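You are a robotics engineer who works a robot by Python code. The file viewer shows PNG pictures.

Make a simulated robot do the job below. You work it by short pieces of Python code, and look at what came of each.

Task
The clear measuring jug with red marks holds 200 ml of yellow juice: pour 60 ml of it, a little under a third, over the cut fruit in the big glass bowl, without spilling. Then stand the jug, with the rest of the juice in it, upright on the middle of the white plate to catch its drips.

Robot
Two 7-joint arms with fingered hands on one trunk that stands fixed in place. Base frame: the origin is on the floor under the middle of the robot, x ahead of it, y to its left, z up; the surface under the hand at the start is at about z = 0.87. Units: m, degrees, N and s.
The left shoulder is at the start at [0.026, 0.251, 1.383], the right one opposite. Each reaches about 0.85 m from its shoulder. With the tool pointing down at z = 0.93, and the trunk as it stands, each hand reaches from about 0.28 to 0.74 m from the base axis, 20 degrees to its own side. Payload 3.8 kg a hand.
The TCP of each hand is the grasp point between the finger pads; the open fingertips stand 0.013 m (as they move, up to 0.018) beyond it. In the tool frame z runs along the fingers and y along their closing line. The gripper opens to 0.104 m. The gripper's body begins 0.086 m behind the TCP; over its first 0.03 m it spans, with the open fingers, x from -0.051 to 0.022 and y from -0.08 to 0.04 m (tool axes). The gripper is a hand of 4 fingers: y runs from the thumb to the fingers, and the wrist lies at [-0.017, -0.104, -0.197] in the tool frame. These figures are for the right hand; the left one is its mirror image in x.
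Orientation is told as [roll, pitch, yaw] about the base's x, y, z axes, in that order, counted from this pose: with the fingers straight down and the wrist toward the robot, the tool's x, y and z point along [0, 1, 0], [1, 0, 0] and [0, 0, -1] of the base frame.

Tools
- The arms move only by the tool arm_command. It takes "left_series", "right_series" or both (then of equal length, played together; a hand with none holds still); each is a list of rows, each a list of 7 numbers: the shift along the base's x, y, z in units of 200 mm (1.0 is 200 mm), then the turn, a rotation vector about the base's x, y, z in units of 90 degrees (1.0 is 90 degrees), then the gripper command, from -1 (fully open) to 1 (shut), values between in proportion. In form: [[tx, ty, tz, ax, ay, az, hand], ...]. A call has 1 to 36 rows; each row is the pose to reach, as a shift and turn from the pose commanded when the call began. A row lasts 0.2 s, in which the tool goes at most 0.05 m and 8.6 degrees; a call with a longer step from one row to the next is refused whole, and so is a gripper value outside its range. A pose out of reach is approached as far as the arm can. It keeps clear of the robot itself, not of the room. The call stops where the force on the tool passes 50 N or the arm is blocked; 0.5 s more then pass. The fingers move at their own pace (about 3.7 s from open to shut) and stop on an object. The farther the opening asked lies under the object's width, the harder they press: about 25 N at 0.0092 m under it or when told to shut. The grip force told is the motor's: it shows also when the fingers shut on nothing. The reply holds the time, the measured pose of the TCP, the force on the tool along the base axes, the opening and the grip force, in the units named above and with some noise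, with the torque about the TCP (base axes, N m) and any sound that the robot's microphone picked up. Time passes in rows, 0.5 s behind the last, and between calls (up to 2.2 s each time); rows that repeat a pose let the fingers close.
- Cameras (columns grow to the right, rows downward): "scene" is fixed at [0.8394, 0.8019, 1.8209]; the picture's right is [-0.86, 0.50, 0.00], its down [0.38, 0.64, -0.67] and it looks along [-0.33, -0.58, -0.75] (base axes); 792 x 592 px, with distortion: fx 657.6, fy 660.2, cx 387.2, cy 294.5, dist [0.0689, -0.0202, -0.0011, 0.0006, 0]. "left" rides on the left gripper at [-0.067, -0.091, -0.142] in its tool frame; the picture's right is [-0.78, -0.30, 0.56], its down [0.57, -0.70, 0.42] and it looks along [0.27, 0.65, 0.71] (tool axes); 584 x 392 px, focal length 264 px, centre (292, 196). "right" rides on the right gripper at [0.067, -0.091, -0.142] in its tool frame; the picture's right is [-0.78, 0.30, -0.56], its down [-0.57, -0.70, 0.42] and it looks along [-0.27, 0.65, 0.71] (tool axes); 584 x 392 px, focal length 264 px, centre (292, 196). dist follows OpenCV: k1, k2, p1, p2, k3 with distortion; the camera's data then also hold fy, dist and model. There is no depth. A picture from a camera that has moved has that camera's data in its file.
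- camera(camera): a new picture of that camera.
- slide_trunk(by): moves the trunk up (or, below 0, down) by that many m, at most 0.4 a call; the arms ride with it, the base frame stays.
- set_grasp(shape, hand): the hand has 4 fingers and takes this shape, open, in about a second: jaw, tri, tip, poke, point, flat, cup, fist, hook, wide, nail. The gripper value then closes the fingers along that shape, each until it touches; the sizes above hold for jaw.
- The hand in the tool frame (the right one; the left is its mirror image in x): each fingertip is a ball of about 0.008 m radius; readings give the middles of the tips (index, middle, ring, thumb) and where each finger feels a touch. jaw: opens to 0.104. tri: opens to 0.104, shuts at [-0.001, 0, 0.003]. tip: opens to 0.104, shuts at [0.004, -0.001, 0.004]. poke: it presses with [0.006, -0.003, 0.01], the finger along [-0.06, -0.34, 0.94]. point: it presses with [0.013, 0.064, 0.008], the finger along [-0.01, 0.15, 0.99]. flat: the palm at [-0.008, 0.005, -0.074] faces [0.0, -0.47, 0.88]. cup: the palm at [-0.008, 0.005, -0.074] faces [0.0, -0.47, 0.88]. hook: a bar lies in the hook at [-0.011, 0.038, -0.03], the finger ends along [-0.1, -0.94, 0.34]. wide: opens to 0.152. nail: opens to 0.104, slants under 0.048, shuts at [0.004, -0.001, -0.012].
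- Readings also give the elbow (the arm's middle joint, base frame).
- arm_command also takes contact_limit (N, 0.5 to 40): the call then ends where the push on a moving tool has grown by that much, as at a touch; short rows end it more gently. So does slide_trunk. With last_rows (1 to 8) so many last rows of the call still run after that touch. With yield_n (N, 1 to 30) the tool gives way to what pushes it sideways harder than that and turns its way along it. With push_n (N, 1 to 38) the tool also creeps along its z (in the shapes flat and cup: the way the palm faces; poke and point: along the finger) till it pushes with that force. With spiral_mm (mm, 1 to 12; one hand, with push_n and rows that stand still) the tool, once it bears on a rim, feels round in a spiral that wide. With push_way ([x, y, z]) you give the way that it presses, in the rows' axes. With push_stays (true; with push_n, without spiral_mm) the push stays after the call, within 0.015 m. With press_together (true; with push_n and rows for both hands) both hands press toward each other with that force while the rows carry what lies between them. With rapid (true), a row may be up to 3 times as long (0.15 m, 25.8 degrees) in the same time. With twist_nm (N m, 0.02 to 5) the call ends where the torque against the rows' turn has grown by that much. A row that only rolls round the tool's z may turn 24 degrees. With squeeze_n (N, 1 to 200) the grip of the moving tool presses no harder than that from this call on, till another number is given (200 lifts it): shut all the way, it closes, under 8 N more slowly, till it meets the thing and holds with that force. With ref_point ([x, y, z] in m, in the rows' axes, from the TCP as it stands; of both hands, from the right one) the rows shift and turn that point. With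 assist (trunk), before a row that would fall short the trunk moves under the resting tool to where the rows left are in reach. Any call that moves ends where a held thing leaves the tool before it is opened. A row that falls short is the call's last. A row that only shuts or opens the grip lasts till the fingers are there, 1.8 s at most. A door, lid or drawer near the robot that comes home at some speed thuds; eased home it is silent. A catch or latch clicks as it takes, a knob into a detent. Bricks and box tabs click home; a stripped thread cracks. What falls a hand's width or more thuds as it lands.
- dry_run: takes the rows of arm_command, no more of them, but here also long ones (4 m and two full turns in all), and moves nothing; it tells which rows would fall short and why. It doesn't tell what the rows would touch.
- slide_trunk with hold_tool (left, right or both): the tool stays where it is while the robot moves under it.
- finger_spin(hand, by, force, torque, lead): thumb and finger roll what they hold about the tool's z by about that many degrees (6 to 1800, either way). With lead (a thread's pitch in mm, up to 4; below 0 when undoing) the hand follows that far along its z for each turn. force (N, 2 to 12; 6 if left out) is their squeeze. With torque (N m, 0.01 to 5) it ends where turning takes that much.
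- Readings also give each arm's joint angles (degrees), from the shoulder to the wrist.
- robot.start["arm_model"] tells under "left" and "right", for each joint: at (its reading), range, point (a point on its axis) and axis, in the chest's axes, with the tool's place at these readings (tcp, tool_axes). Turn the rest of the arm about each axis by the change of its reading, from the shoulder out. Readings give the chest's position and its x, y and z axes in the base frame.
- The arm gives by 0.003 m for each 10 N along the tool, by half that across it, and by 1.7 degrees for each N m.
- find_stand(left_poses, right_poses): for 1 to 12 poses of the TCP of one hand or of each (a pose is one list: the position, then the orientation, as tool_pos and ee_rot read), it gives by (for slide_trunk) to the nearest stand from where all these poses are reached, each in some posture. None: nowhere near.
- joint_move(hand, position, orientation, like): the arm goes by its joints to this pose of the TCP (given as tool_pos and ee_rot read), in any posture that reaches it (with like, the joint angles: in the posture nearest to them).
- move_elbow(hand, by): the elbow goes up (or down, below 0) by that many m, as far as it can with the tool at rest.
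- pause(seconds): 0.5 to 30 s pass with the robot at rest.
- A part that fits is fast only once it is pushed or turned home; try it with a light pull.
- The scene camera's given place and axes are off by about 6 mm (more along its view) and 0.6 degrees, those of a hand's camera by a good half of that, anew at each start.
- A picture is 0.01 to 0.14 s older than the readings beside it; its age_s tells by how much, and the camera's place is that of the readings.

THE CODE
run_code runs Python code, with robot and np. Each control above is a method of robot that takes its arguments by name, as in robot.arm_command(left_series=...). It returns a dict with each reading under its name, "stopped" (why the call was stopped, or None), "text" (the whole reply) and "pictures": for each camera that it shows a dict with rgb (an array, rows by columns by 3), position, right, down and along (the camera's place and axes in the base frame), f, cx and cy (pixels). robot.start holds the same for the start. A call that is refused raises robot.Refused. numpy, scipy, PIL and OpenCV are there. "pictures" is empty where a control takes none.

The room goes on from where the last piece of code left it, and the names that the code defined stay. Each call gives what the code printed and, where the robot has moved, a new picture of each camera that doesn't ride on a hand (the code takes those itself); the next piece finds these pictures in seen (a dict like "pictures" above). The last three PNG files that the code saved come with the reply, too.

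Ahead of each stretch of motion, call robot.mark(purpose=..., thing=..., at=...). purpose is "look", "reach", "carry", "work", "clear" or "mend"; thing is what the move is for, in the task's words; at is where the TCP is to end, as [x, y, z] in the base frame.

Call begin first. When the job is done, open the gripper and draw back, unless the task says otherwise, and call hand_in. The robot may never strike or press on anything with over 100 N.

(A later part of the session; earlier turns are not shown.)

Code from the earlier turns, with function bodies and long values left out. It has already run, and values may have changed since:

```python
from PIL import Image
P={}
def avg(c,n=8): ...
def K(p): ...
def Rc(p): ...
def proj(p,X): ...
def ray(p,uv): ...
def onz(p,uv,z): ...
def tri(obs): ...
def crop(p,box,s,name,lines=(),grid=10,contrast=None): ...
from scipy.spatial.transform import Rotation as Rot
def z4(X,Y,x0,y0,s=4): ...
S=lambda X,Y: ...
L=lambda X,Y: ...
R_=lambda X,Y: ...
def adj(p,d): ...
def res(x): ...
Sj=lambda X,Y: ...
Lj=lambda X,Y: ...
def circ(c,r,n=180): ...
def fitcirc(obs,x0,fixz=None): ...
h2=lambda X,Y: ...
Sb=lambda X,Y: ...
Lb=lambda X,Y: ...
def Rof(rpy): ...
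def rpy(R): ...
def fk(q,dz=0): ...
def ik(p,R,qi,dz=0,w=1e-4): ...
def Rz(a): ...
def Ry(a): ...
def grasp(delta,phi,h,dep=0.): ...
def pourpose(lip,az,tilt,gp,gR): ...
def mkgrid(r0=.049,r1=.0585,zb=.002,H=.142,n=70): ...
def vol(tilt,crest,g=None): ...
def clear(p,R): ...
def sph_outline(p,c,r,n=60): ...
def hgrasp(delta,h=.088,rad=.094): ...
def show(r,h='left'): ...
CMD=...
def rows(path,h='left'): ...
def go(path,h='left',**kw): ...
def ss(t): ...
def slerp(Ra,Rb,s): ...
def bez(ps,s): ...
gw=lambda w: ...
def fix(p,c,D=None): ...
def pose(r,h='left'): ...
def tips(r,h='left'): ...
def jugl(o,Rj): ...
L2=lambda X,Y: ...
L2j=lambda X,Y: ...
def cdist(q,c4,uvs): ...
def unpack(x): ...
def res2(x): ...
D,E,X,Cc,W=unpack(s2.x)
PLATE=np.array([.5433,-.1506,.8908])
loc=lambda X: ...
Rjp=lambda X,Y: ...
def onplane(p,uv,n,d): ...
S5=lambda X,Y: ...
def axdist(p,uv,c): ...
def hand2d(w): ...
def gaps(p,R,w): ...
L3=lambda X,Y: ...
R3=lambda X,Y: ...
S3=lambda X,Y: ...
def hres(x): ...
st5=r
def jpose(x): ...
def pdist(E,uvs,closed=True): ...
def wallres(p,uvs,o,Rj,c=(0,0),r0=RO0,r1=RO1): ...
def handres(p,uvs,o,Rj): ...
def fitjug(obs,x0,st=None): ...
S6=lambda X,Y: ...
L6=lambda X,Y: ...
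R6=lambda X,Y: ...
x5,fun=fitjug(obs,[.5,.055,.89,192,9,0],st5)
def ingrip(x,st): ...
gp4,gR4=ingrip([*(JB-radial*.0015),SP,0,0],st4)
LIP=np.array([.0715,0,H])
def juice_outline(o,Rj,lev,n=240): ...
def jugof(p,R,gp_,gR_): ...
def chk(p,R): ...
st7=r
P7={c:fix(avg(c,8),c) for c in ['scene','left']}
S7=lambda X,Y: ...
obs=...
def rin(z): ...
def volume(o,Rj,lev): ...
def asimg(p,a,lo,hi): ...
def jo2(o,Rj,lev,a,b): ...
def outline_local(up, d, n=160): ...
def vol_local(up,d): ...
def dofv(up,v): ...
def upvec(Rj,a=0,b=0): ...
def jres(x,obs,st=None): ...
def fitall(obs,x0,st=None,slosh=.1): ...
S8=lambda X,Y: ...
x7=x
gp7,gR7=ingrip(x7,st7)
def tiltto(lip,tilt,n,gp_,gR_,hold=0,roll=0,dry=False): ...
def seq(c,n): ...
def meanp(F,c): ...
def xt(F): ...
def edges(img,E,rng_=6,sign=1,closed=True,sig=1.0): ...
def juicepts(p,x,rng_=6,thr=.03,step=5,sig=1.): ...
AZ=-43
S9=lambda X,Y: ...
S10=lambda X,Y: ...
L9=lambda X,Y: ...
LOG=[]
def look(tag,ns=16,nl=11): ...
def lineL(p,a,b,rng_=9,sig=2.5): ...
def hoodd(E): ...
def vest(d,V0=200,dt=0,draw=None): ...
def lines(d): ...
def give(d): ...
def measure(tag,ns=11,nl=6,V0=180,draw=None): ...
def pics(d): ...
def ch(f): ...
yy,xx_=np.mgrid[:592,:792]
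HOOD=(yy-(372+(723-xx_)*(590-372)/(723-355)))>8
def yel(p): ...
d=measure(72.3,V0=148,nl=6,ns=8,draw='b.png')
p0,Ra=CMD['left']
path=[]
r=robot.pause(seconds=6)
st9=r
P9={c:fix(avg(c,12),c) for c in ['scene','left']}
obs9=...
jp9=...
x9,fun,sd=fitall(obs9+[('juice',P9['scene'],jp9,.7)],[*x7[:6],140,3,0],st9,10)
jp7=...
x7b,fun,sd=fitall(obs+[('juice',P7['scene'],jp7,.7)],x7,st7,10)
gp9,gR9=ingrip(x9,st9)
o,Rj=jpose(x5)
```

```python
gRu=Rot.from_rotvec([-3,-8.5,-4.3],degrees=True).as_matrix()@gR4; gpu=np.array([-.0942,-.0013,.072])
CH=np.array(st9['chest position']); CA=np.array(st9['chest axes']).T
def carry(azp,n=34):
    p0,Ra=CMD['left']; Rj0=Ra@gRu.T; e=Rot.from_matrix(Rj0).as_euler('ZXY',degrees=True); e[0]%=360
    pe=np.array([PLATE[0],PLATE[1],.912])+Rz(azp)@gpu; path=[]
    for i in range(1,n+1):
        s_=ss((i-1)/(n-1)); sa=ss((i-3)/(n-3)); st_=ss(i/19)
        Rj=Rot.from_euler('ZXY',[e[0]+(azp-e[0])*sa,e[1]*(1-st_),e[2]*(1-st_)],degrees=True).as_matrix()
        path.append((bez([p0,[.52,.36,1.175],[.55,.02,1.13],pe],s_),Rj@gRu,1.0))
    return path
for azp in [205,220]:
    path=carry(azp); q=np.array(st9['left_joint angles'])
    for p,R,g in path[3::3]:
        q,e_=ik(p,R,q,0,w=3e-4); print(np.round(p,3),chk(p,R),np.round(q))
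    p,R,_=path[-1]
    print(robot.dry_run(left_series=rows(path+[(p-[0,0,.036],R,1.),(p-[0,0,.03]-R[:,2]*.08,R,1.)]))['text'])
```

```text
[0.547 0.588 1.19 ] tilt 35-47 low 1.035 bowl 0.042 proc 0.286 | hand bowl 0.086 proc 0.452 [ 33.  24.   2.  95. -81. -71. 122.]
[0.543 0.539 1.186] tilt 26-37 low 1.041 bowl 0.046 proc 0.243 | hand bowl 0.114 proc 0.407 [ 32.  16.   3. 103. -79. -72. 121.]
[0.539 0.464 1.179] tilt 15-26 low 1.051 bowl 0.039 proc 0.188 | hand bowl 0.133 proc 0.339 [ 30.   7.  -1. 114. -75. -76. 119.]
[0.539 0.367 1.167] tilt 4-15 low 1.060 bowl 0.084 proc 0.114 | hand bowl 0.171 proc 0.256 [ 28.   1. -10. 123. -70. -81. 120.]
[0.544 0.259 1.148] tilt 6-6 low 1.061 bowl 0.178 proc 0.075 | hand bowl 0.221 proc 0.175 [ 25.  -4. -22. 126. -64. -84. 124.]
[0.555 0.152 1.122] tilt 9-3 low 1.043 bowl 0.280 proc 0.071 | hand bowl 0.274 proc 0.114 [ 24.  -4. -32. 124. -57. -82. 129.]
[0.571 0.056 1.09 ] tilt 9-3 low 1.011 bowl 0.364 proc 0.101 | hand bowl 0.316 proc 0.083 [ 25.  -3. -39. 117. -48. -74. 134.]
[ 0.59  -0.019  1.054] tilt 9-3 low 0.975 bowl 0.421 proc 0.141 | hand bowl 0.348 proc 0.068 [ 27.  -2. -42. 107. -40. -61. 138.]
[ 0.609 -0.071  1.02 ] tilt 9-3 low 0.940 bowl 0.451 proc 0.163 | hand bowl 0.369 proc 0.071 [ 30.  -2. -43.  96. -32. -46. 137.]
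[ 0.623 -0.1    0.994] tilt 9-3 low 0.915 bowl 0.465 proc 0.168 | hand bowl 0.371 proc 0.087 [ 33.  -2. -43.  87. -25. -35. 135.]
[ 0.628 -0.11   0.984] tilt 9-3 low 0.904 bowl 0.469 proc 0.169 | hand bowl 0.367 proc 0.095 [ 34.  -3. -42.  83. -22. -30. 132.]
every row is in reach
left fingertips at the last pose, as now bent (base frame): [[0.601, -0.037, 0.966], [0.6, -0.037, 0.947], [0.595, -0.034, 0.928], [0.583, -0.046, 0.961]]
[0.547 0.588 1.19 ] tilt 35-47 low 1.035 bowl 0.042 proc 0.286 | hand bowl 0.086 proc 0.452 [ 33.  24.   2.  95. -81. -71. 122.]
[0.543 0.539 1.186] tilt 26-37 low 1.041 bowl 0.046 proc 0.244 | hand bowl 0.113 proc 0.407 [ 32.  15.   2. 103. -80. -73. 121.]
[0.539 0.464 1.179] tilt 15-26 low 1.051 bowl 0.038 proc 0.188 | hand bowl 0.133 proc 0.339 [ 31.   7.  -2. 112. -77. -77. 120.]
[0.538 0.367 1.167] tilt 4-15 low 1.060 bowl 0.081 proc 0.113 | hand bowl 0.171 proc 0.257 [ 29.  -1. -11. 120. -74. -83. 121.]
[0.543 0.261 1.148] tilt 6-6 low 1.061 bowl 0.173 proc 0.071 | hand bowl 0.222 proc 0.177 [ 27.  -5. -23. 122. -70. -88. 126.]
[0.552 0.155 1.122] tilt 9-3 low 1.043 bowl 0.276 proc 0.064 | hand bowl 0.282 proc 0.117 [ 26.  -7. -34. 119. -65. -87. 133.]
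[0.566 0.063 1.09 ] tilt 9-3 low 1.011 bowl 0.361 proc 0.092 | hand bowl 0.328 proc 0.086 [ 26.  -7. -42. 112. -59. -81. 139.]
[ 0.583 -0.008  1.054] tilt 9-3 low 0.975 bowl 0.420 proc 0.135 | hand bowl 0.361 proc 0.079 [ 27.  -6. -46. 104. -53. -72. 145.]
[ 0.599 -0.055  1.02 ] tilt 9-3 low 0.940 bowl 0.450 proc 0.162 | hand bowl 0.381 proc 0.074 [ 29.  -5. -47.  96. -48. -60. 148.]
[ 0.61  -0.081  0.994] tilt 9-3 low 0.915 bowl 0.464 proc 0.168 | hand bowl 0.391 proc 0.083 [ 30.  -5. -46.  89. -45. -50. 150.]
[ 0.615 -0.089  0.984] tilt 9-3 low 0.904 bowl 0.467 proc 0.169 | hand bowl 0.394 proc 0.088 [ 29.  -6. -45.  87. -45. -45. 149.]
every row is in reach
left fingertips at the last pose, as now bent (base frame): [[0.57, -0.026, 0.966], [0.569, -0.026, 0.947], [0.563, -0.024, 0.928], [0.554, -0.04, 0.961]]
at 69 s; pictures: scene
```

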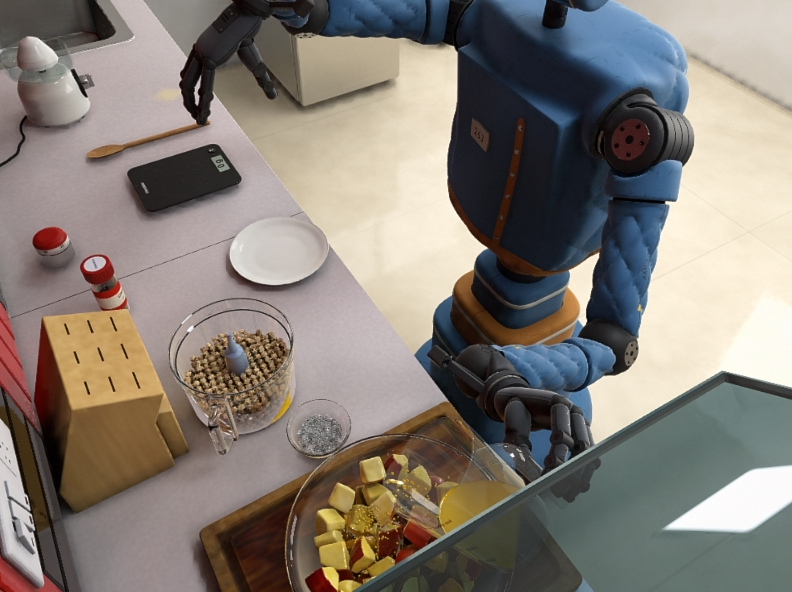

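```python
AZP=212; path=carry(AZP,32)
t=robot.dry_run(left_series=rows(path))['text']; assert t.startswith('every row'),t
robot.mark(purpose='carry',thing='measuring jug',at=list(map(float,path[-1][0]-[0,0,.034])))
r=go(path); st10=r
P10={c:fix(avg(c,4),c) for c in ['scene','left','right']}
o,Rj=jugof(*pose(st10),gpu,gRu)
for c,box,s,nm,ct in [('scene',(210,150,380,300),7,'a.png',(60,240)),('left',(140,170,540,392),3,'b.png',(0,255)),('right',(90,230,290,392),6,'c.png',(40,230))]:
    crop(P10[c],box,s,nm,contrast=ct,lines=jugl(o,Rj)[:2],grid=20)
```

```text
t 76.2 stopped None {'tool_pos': [0.6219, -0.1004, 0.9845], 'ee_rot': [-85.8, 7.6, 35.7], 'contact_force': [0.1, 0.3, -3.1], 'ft_torque': [0.14, -0.21, 0.0], 'width': 0.004, 'finger_force': 25.0, 'shape': 'jaw', 'fingertips': [[-0.0084, 0.009, 0.0029], [0.0111, 0.0114, 0.0044], [0.0303, 0.0135, -0.0009], [0.0007, -0.0093, 0.0032]], 'touch': [[-0.007, 0.004, 0.0027], [0.0124, 0.0053, 0.0035], [0.0305, 0.0093, -0.0006], [0.0002, -0.0046, 0.0017]], 'joint angles': [35.4, 0.1, -50.5, 86.6, -34.5, -41.9, 149.7], 'elbow': [0.2319, 0.2266, 0.9446]}
["left joints allow a turn about the tool's z of: [30.0, -140.0]", 'trunk travel left (down, up): [-0.364, 0.393]', 'chest position: [0.0367, -0.0021, 1.2125]']
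cmd [ 0.6225 -0.0996  0.984 ] [-86.1   7.9  35.2]
at 76 s; pictures: scene, a.png, b.png, c.png
```

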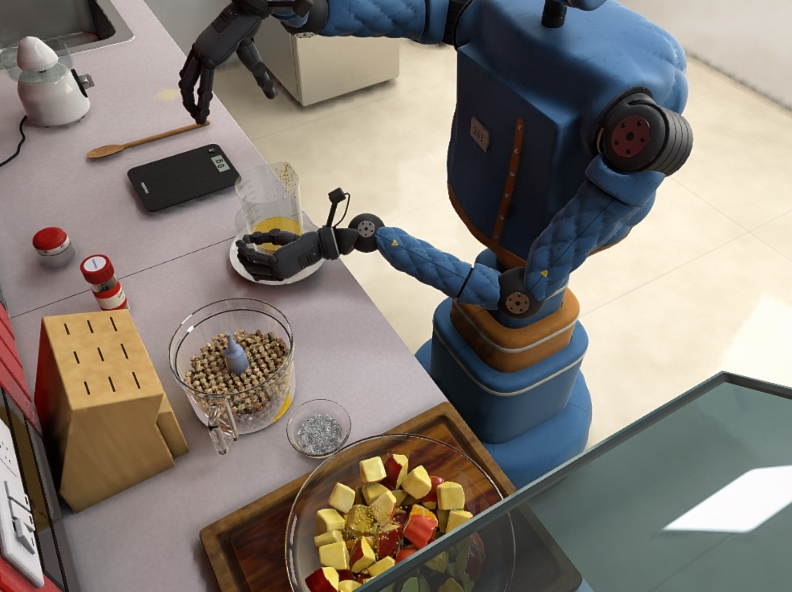

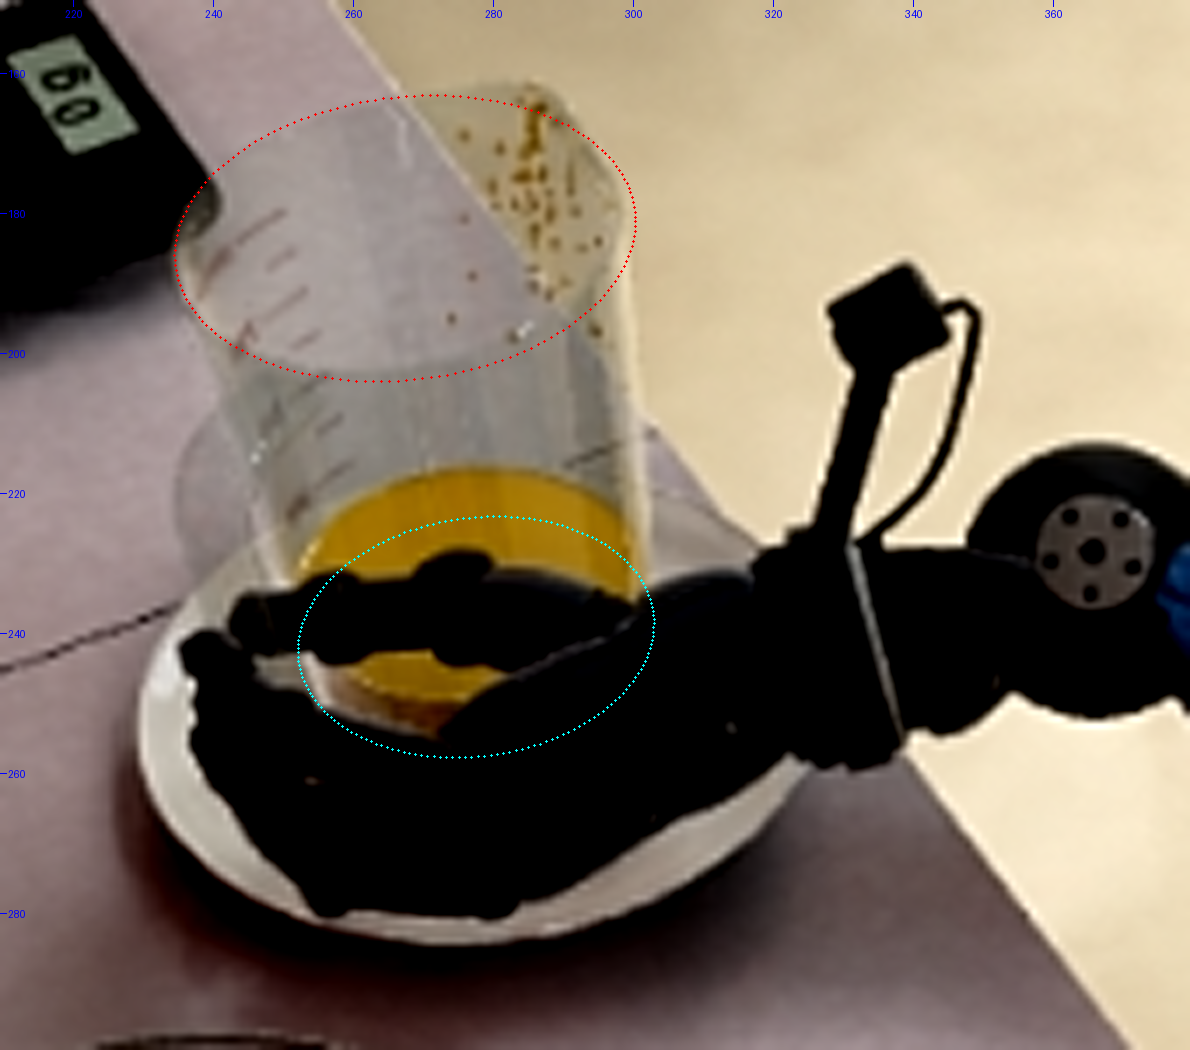

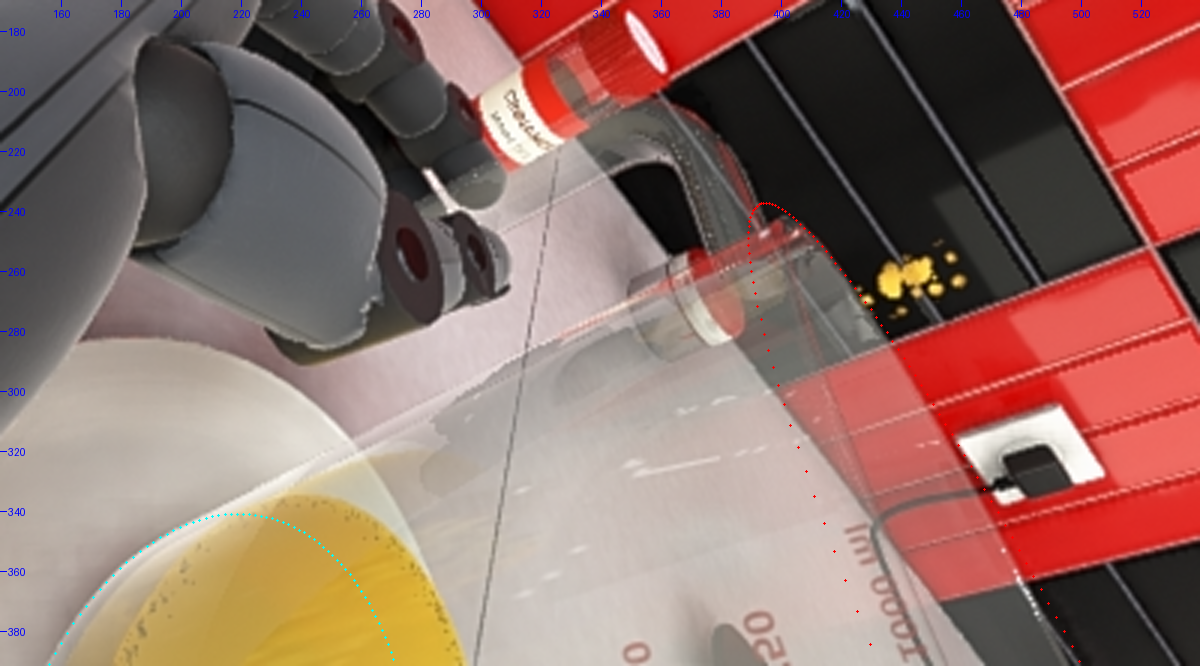

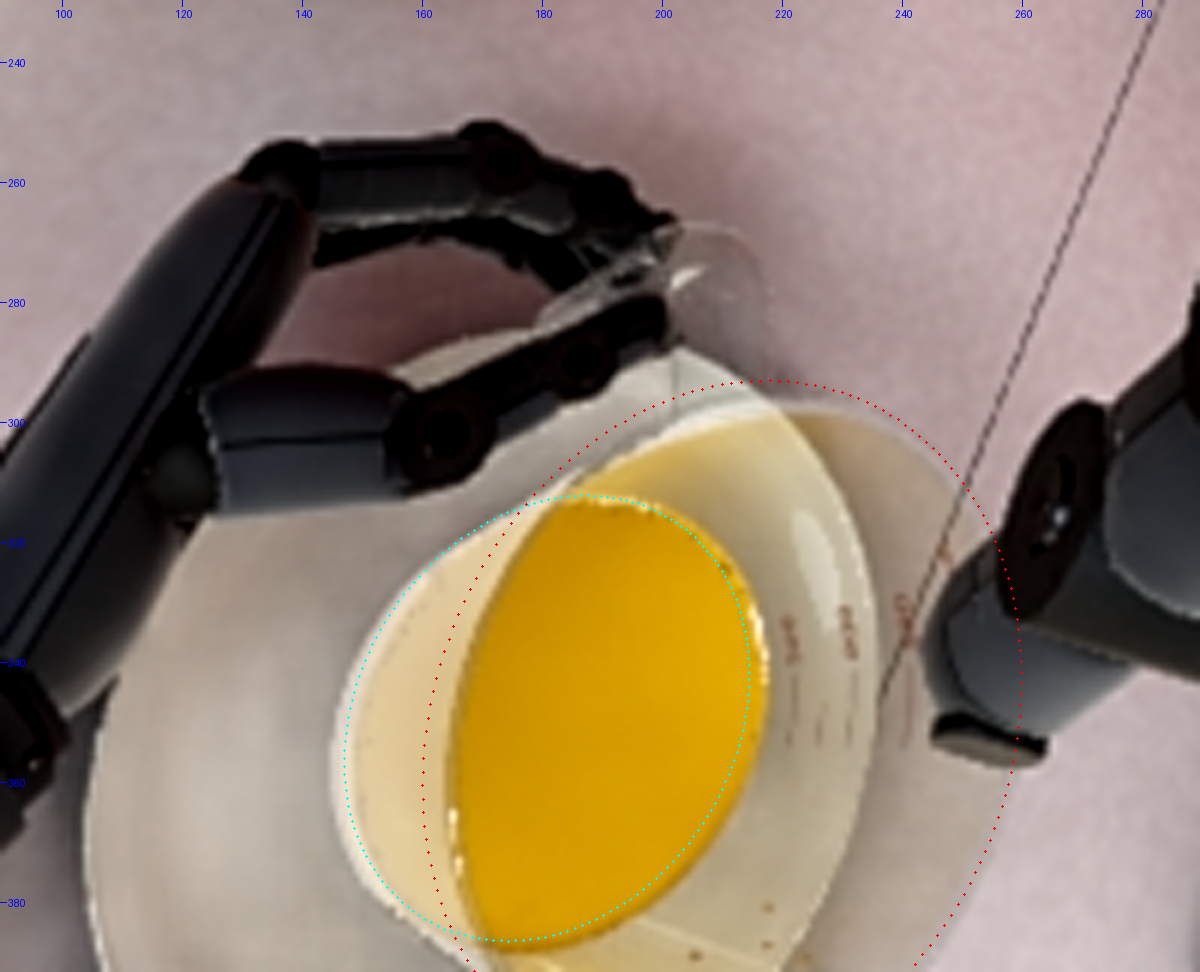

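```python
Sa=lambda X,Y:z4(X,Y,210,150,7); Ra_=lambda X,Y:z4(X,Y,90,230,6)
obs10=[('rim',P10['scene'],[Sa(*a) for a in [(178,262),(215,172),(300,115),(632,225),(527,330),(380,372),(250,340)]],1.5),
('rim',P10['right'],[Ra_(*a) for a in [(450,850),(448,700),(500,560),(590,460),(680,412),(790,397),(890,425),(960,485)]],1.5),
('base',P10['right'],[Ra_(*a) for a in [(331,760),(345,670),(400,580),(345,850),(390,910)]],1.5),
('wall',P10['scene'],[Sa(652,520),Sa(642,400),Sa(275,590)],1),
('wall',P10['left'],[L9(*a) for a in [(230,495),(350,438),(560,333),(700,256)]],1),
('base',P10['left'],[L9(*a) for a in [(60,645),(100,588),(150,543)]],1.5),
('rim',P10['left'],[L9(*a) for a in [(800,222),(850,280),(910,370),(1020,578)]],2),
('handle',P10['left'],[L9(*a) for a in [(470,175),(590,122),(520,219),(610,174)]],2),
('lip',P10['scene'],Sa(540,86),2),
('juice',P10['scene'],[Sa(*a) for a in [(300,565),(350,503),(470,465),(570,482),(630,535),(400,700)]],.8),
('juice',P10['right'],[Ra_(*a) for a in [(600,493),(700,530),(760,620),(768,700),(730,820),(640,920),(530,952)]],1),
('juice',P10['left'],[L9(*a) for a in [(118,655),(160,580),(230,515),(305,493),(380,525),(430,585),(468,660)]],1)]
AZ=AZP
x10,fun,sd=fitall(obs10,[*o,AZP,1,0,140,0,0],st10,1); print(np.round(x10,4),np.round(sd,3),np.round(fun,1))
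print('plate edge from left cam r',np.round(np.linalg.norm(onz(P10['left'],[L9(*a) for a in [(90,340),(180,342),(270,372),(340,425),(400,510)]],PLATE[2])[:,:2]-PLATE[:2],axis=1),4))
q=dict(W['scene']); crop(q,(220,205,340,295),8,'a.png',contrast=(170,225),lines=[(circ([*PLATE[:2],.877],.055,60),(255,0,0))])
q=dict(W['right']); crop(q,(95,275,250,392),7,'b.png',contrast=(150,215),lines=[(circ([*PLATE[:2],.877],.055,60),(255,0,0))])
```

```text
[  0.5415  -0.1499   0.9116 213.2044   0.612   -2.0203 133.5399   0.6121
  -0.3247] [0.001 0.001 0.001 1.134 0.33  0.432 6.97  0.639 0.749] [-0.3  0.   0.5  0.4 -0.4  0.1 -0.8 -0.5  0.3  0.7  0.2 -0.4 -0.9 -0.6
 -0.4  0.8  1.3  1.2  1.   0.7 -0.3 -0.3  0.7  0.8 -0.2 -0.8  0.7 -0.1
  0.2  0.4  0.3  0.4  0.5 -0.9  0.4 -1.  -0.8 -0.7  0.6 -0.2 -0.3 -0.1
 -0.5 -1.3 -2.1  1.3  0.1 -0.8 -0.6 -0.4 -0.1  0.6  0.  -0.9 -0.5 -0.9
 -0.2 -0.3 -0.   1.7 -1.1  1.7 -0.6  0.6 -0.3]
plate edge from left cam r [0.0992 0.099  0.0999 0.1008 0.1006]
at 76 s; pictures: a.png, b.png
```

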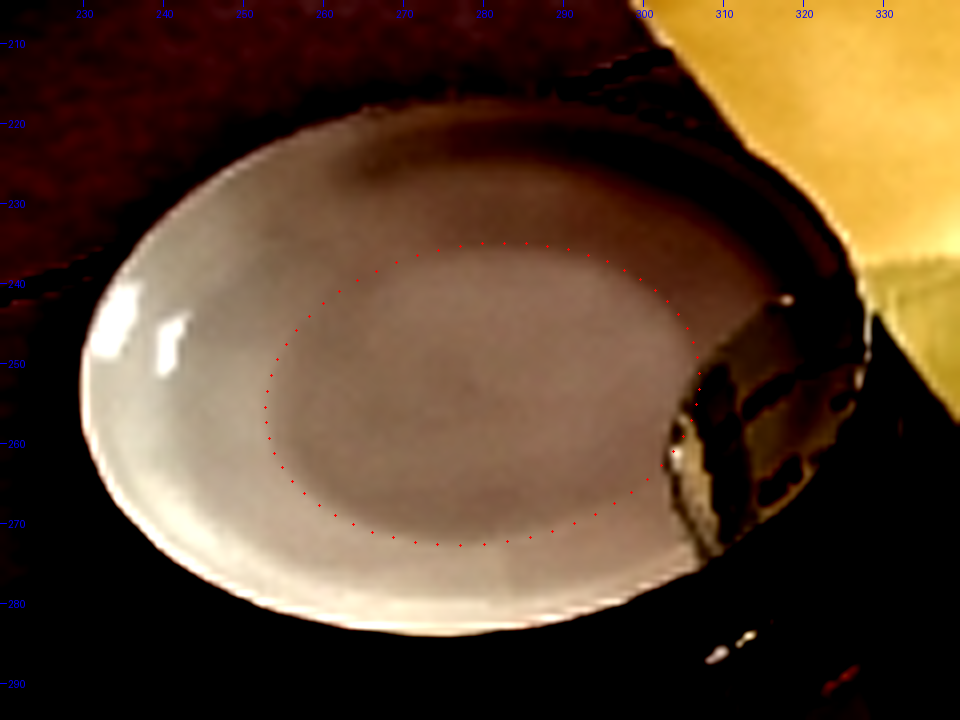

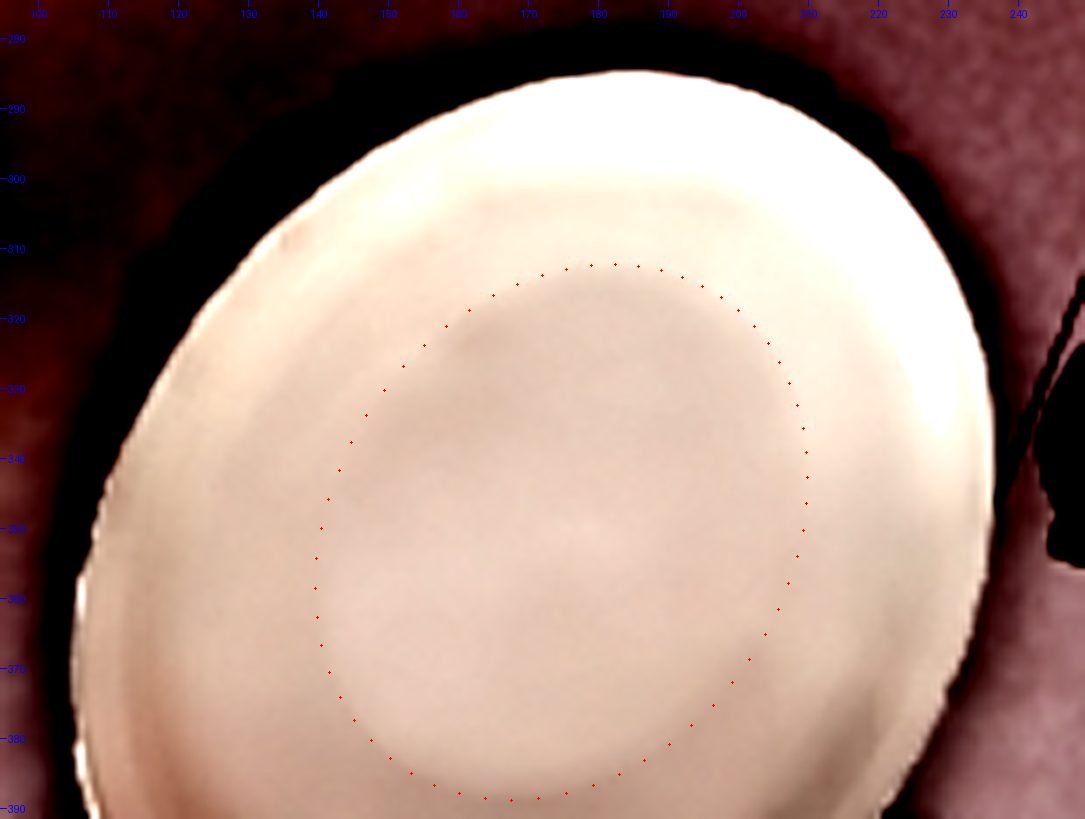

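```python
gp10,gR10=ingrip(x10,st10); print(Rot.from_matrix(gR10@gR4.T).as_rotvec(degrees=True))
p0,Ra=CMD['left']; pm,Rm=pose(st10)
Rt=Rz(213)@gR10; pt=np.array([PLATE[0],PLATE[1],.8755])+Rz(213)@gp10
Rt=Rt@Rm.T@Ra
robot.mark(purpose='carry',thing='measuring jug',at=list(map(float,pt)))
fr=[.06,.18,.31,.44,.57,.69,.79,.86,.91,.955,1]
path=[(np.r_[p0[:2]+(pt-p0)[:2]*ss(f/.7),p0[2]+(pt-p0)[2]*f],slerp(Ra,Rt,ss(f/.7)),1.) for f in fr]
r=go(path,contact_limit=2.5); st11=r
P11={c:fix(avg(c,3),c) for c in ['scene','left','right']}
o,Rj=np.array([PLATE[0],PLATE[1],.877]),Rz(213)
for c,box,s,nm,ct in [('scene',(210,150,380,300),7,'a.png',(0,240)),('left',(140,170,540,392),3,'b.png',(0,255)),('right',(90,230,290,392),6,'c.png',(20,230))]:
    crop(P11[c],box,s,nm,contrast=ct,lines=jugl(o,Rj)[:2],grid=20)
```

```text
[-1.36370473 -8.74021186 -5.20749265]
t 79.4 stopped stopped in row 11 (left hand): the force on the tool changed by as much as was asked; the commanded pose now lies on the row's line, as far along as the tool got {'tool_pos': [0.6231, -0.0989, 0.9486], 'ee_rot': [-87.9, 8.4, 35.2], 'contact_force': [0.5, -0.1, -1.4], 'ft_torque': [0.13, -0.21, 0.0], 'width': 0.0043, 'finger_force': 25.2, 'shape': 'jaw', 'fingertips': [[-0.0083, 0.0098, 0.0032], [0.0111, 0.0114, 0.0044], [0.0309, 0.0126, -0.0011], [0.0, -0.0104, 0.0028]], 'touch': [[-0.0066, 0.0046, 0.003], [0.0121, 0.0062, 0.0027], [0.0304, 0.0072, -0.0002], [-0.0001, -0.0045, 0.0023]], 'joint angles': [32.4, -1.0, -49.2, 80.5, -43.7, -34.9, 158.5], 'elbow': [0.216, 0.2186, 0.9376]}
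["left joints allow a turn about the tool's z of: [20.0, -180.0]", 'trunk travel left (down, up): [-0.363, 0.393]', 'chest position: [0.0366, -0.0021, 1.2125]', "stopped in row 11 (left hand): the force on the tool changed by as much as was asked; the commanded pose now lies on the row's line, as far along as the tool got"]
cmd [ 0.6231 -0.0989  0.9486] [-87.9   8.4  35.2]
at 79 s; pictures: scene, a.png, b.png, c.png
```

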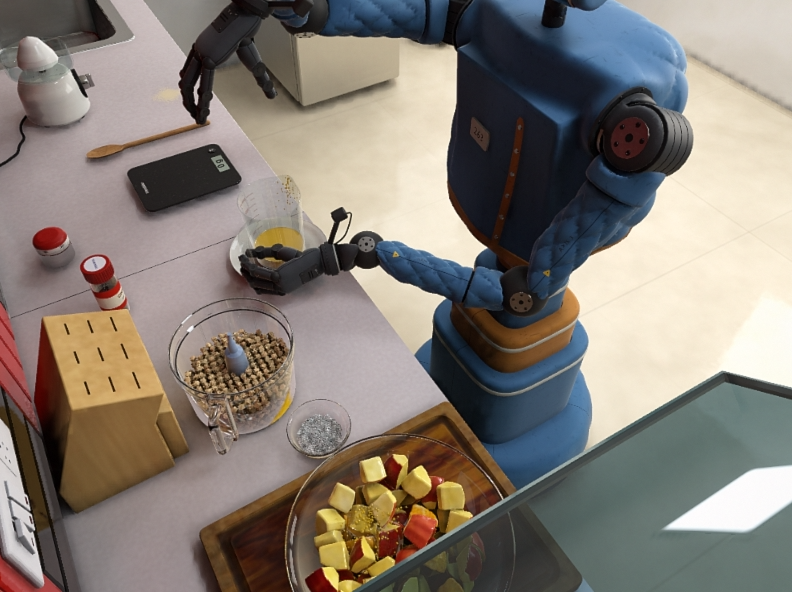

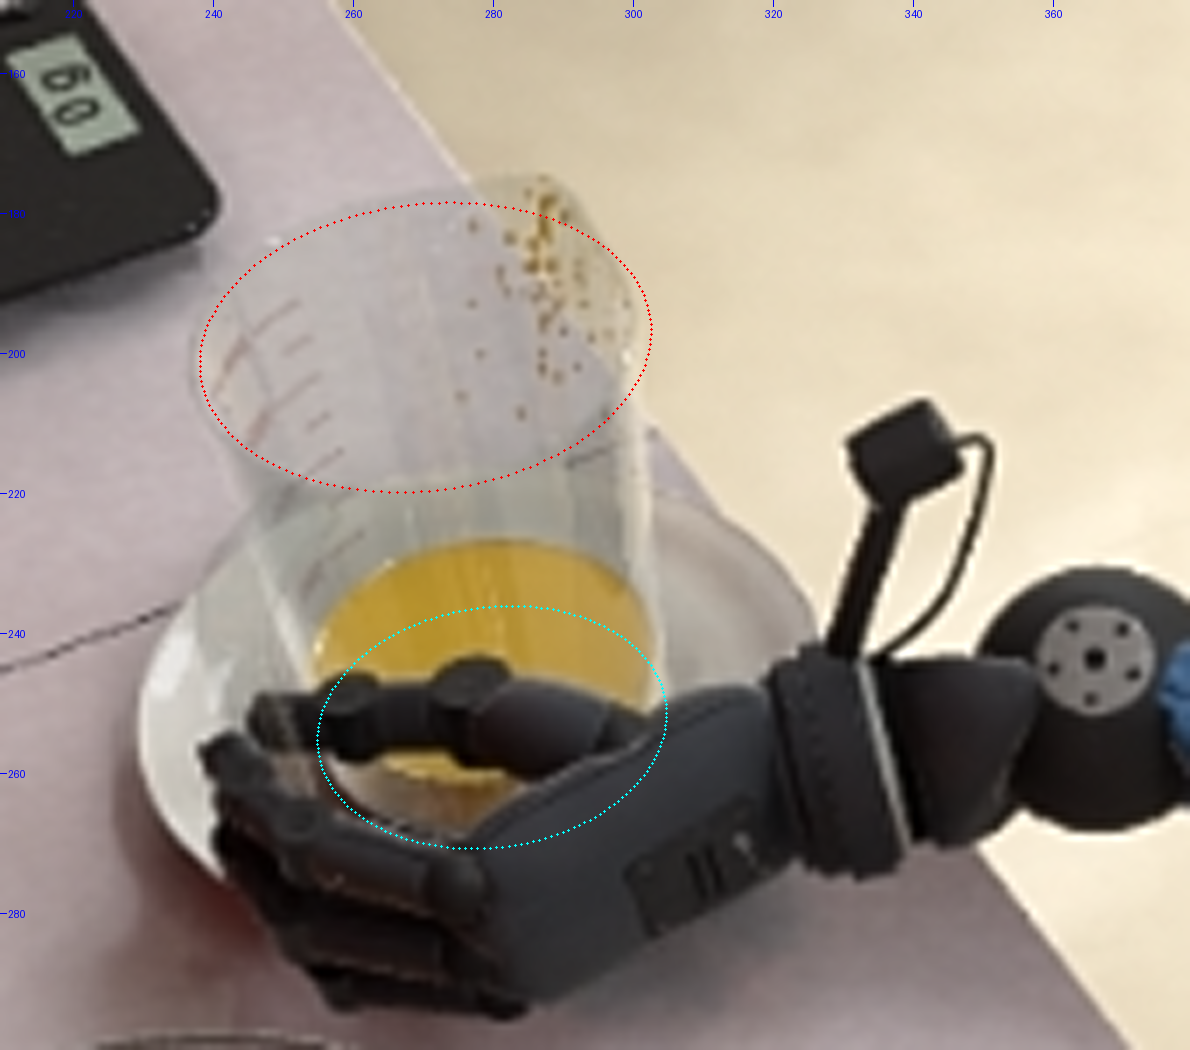

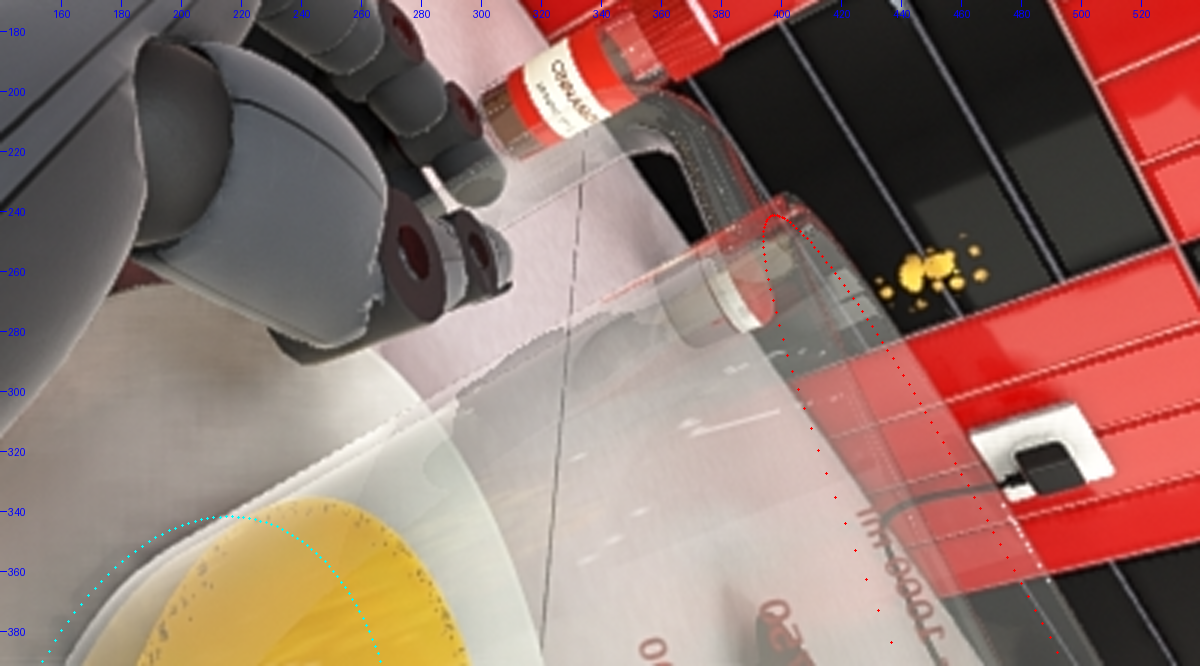

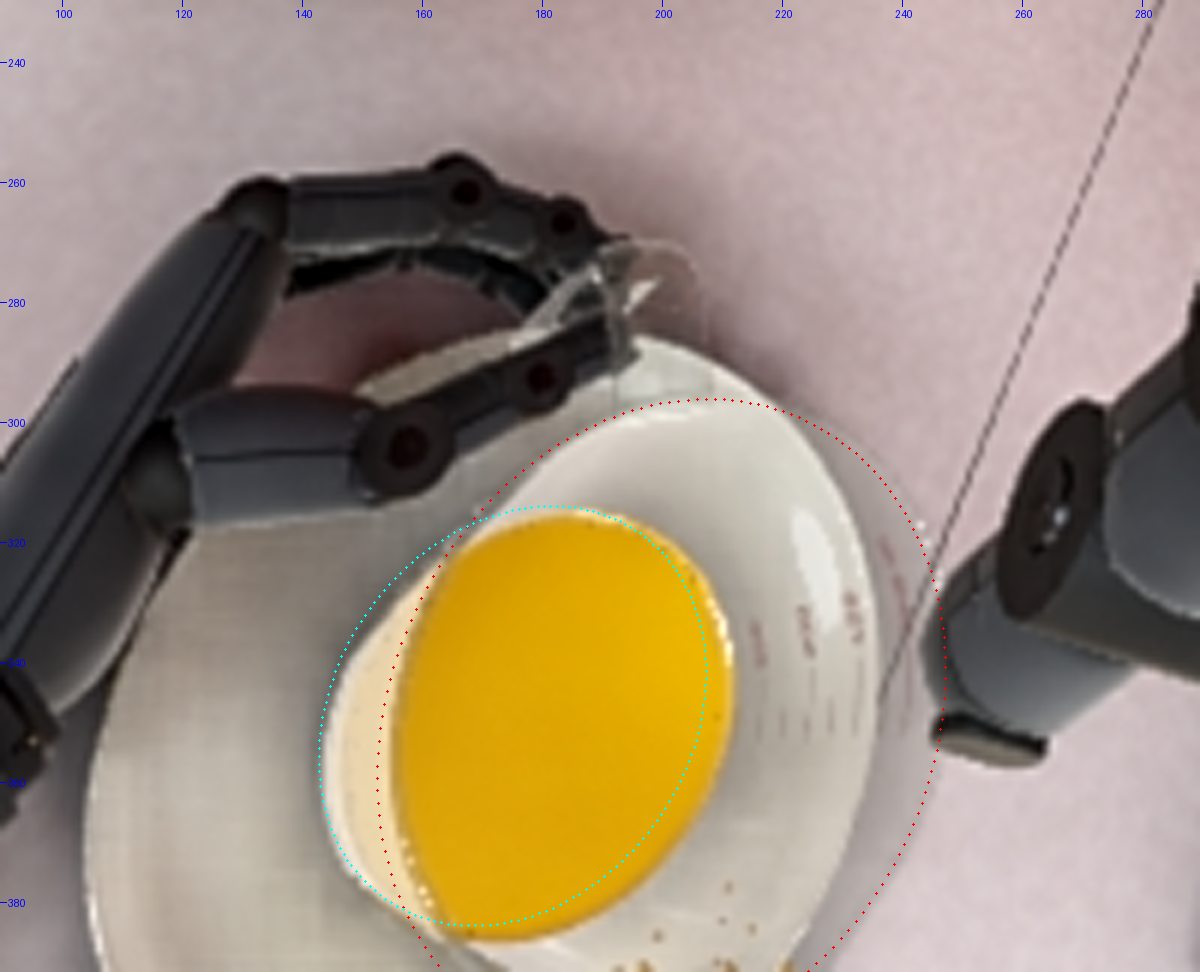

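```python
p0,Ra=CMD['left']; ax=Rz(213)@np.array([0,1.,0])
Rt=Rot.from_rotvec(ax*7,degrees=True).as_matrix()@Ra
robot.mark(purpose='clear',thing='measuring jug',at=[0.50,0.08,1.05])
path=[(p0,slerp(Ra,Rt,s_),g) for s_,g in [(.15,1),(.45,1),(.78,1),(1,1),(1,gw(.021))]]
r=go(path); st12=r
P12={c:fix(avg(c,3),c) for c in ['left','right']}
for c,box,s,nm,ct in [('left',(140,170,540,392),3,'b.png',(0,255)),('right',(90,230,290,392),6,'c.png',(10,230))]:
    crop(P12[c],box,s,nm,contrast=ct,grid=20)
```

```text
t 81.5 stopped None {'tool_pos': [0.6217, -0.1, 0.9481], 'ee_rot': [-88.3, 1.4, 34.8], 'contact_force': [0.2, 0.6, 0.5], 'ft_torque': [0.03, 0.0, 0.03], 'width': 0.019, 'finger_force': 0.0, 'shape': 'jaw', 'fingertips': [[-0.0079, 0.0176, 0.004], [0.0112, 0.0182, 0.0046], [0.0319, 0.019, 0.0014], [-0.0001, -0.0198, 0.003]], 'joint angles': [31.4, -1.7, -48.4, 78.0, -55.0, -31.1, 162.3], 'elbow': [0.2132, 0.2178, 0.9313]}
["left joints allow a turn about the tool's z of: [10.0, -190.0]", 'trunk travel left (down, up): [-0.363, 0.393]', 'chest position: [0.0364, -0.0021, 1.2125]']
cmd [ 0.6231 -0.0989  0.9486] [-88.2   1.4  35.2]
at 82 s; pictures: scene, b.png, c.png
```

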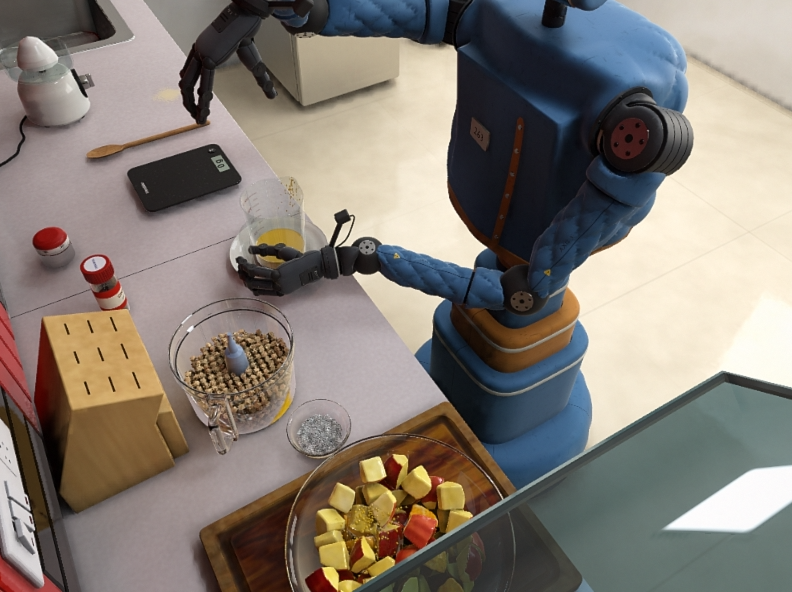

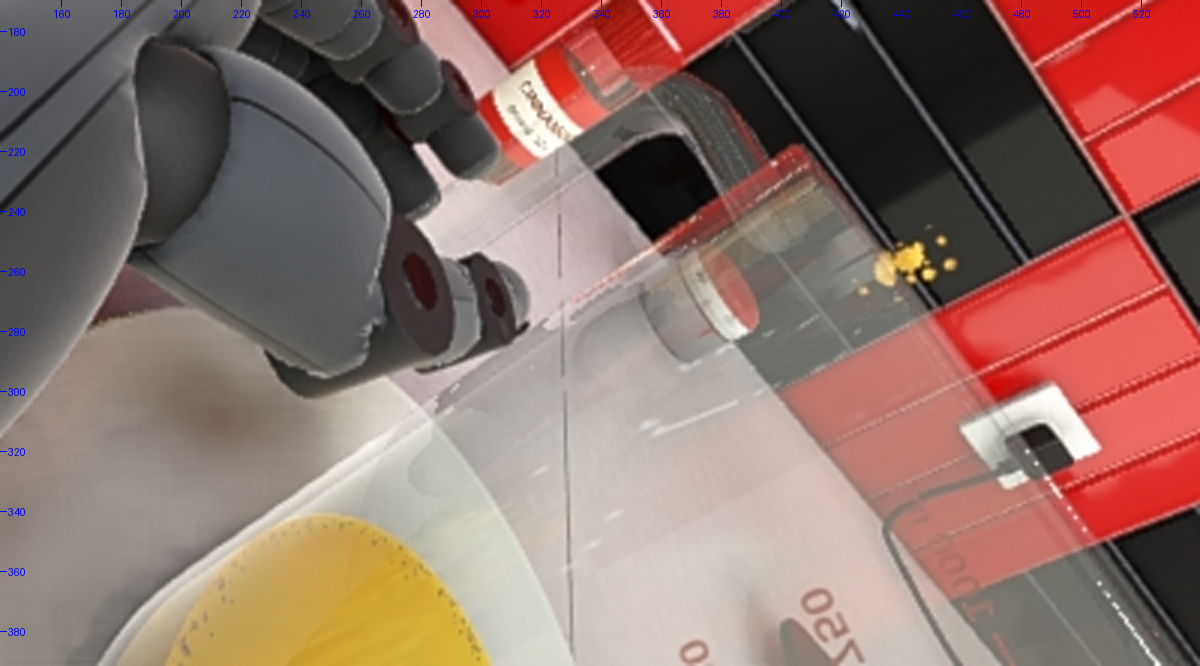

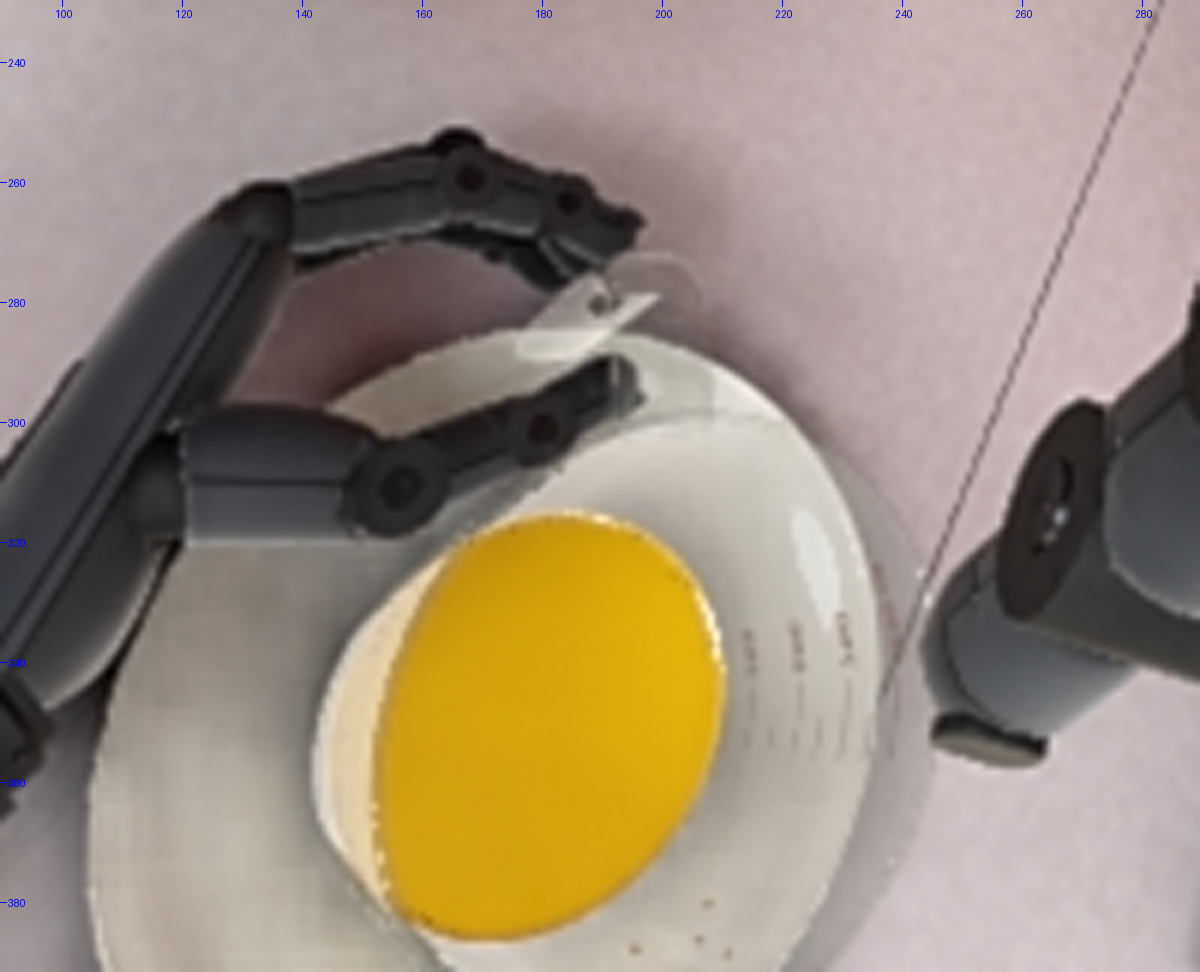

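```python
p0,Ra=CMD['left']; back=-Ra[:,2]*[1,1,0]; pe=np.array([.51,.09,1.05]); n=20
Re=Rof([-78,0,25]); path=[]
for i in range(1,n+1):
    s_=ss(i/n); p=bez([p0,p0+back*.06,p0+back*.14+[0,0,.02],pe],s_)
    path.append((p,slerp(Ra,Re,ss((s_-.2)/.8)),gw(.021) if np.linalg.norm(p-p0)<.045 else -1.))
t=robot.dry_run(left_series=rows(path))['text']; print(t); assert t.startswith('every row')
robot.mark(purpose='clear',thing='measuring jug',at=list(map(float,pe)))
r=go(path); st13=r
P13={c:fix(avg(c,10),c) for c in ['scene','left','right']}
o,Rj=np.array([PLATE[0],PLATE[1],.878]),Rz(213)
crop(P13['scene'],(210,150,380,300),7,'a.png',contrast=(60,240),lines=jugl(o,Rj)[:2],grid=20)
crop(P13['left'],(0,0,584,392),2,'b.png',grid=20)
A=P13['scene']['rgbf']; B=P['scene']['rgbf']; A=A*np.median(B/(A+1e-3),axis=(0,1))
Image.fromarray(np.clip(np.abs(A-B)*4,0,255).astype(np.uint8)).resize((1584,1184)).save('c.png')
```

```text
every row is in reach
left fingertips at the last pose, as now bent (base frame): [[0.528, 0.092, 1.057], [0.526, 0.096, 1.039], [0.524, 0.103, 1.02], [0.492, 0.079, 1.05]]
t 86.4 stopped None {'tool_pos': [0.5086, 0.0885, 1.0502], 'ee_rot': [-78.3, 0.1, 24.6], 'contact_force': [-0.5, 0.4, -0.4], 'ft_torque': [0.01, 0.0, 0.01], 'width': 0.0959, 'finger_force': 0.0, 'shape': 'jaw', 'fingertips': [[-0.0123, 0.058, 0.0019], [0.0109, 0.0601, 0.0034], [0.0351, 0.0584, -0.0003], [0.0, -0.0602, 0.0013]], 'joint angles': [33.4, 47.9, -48.9, 131.3, -3.7, -43.4, 139.3], 'elbow': [0.1834, 0.4742, 1.0161]}
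["left joints allow a turn about the tool's z of: [340.0, -110.0]", 'trunk travel left (down, up): [-0.363, 0.393]', 'chest position: [0.035, 0.0001, 1.2121]']
cmd [0.51 0.09 1.05] [-78.   0.  25.]
at 88 s; pictures: scene, a.png, b.png, c.png
```

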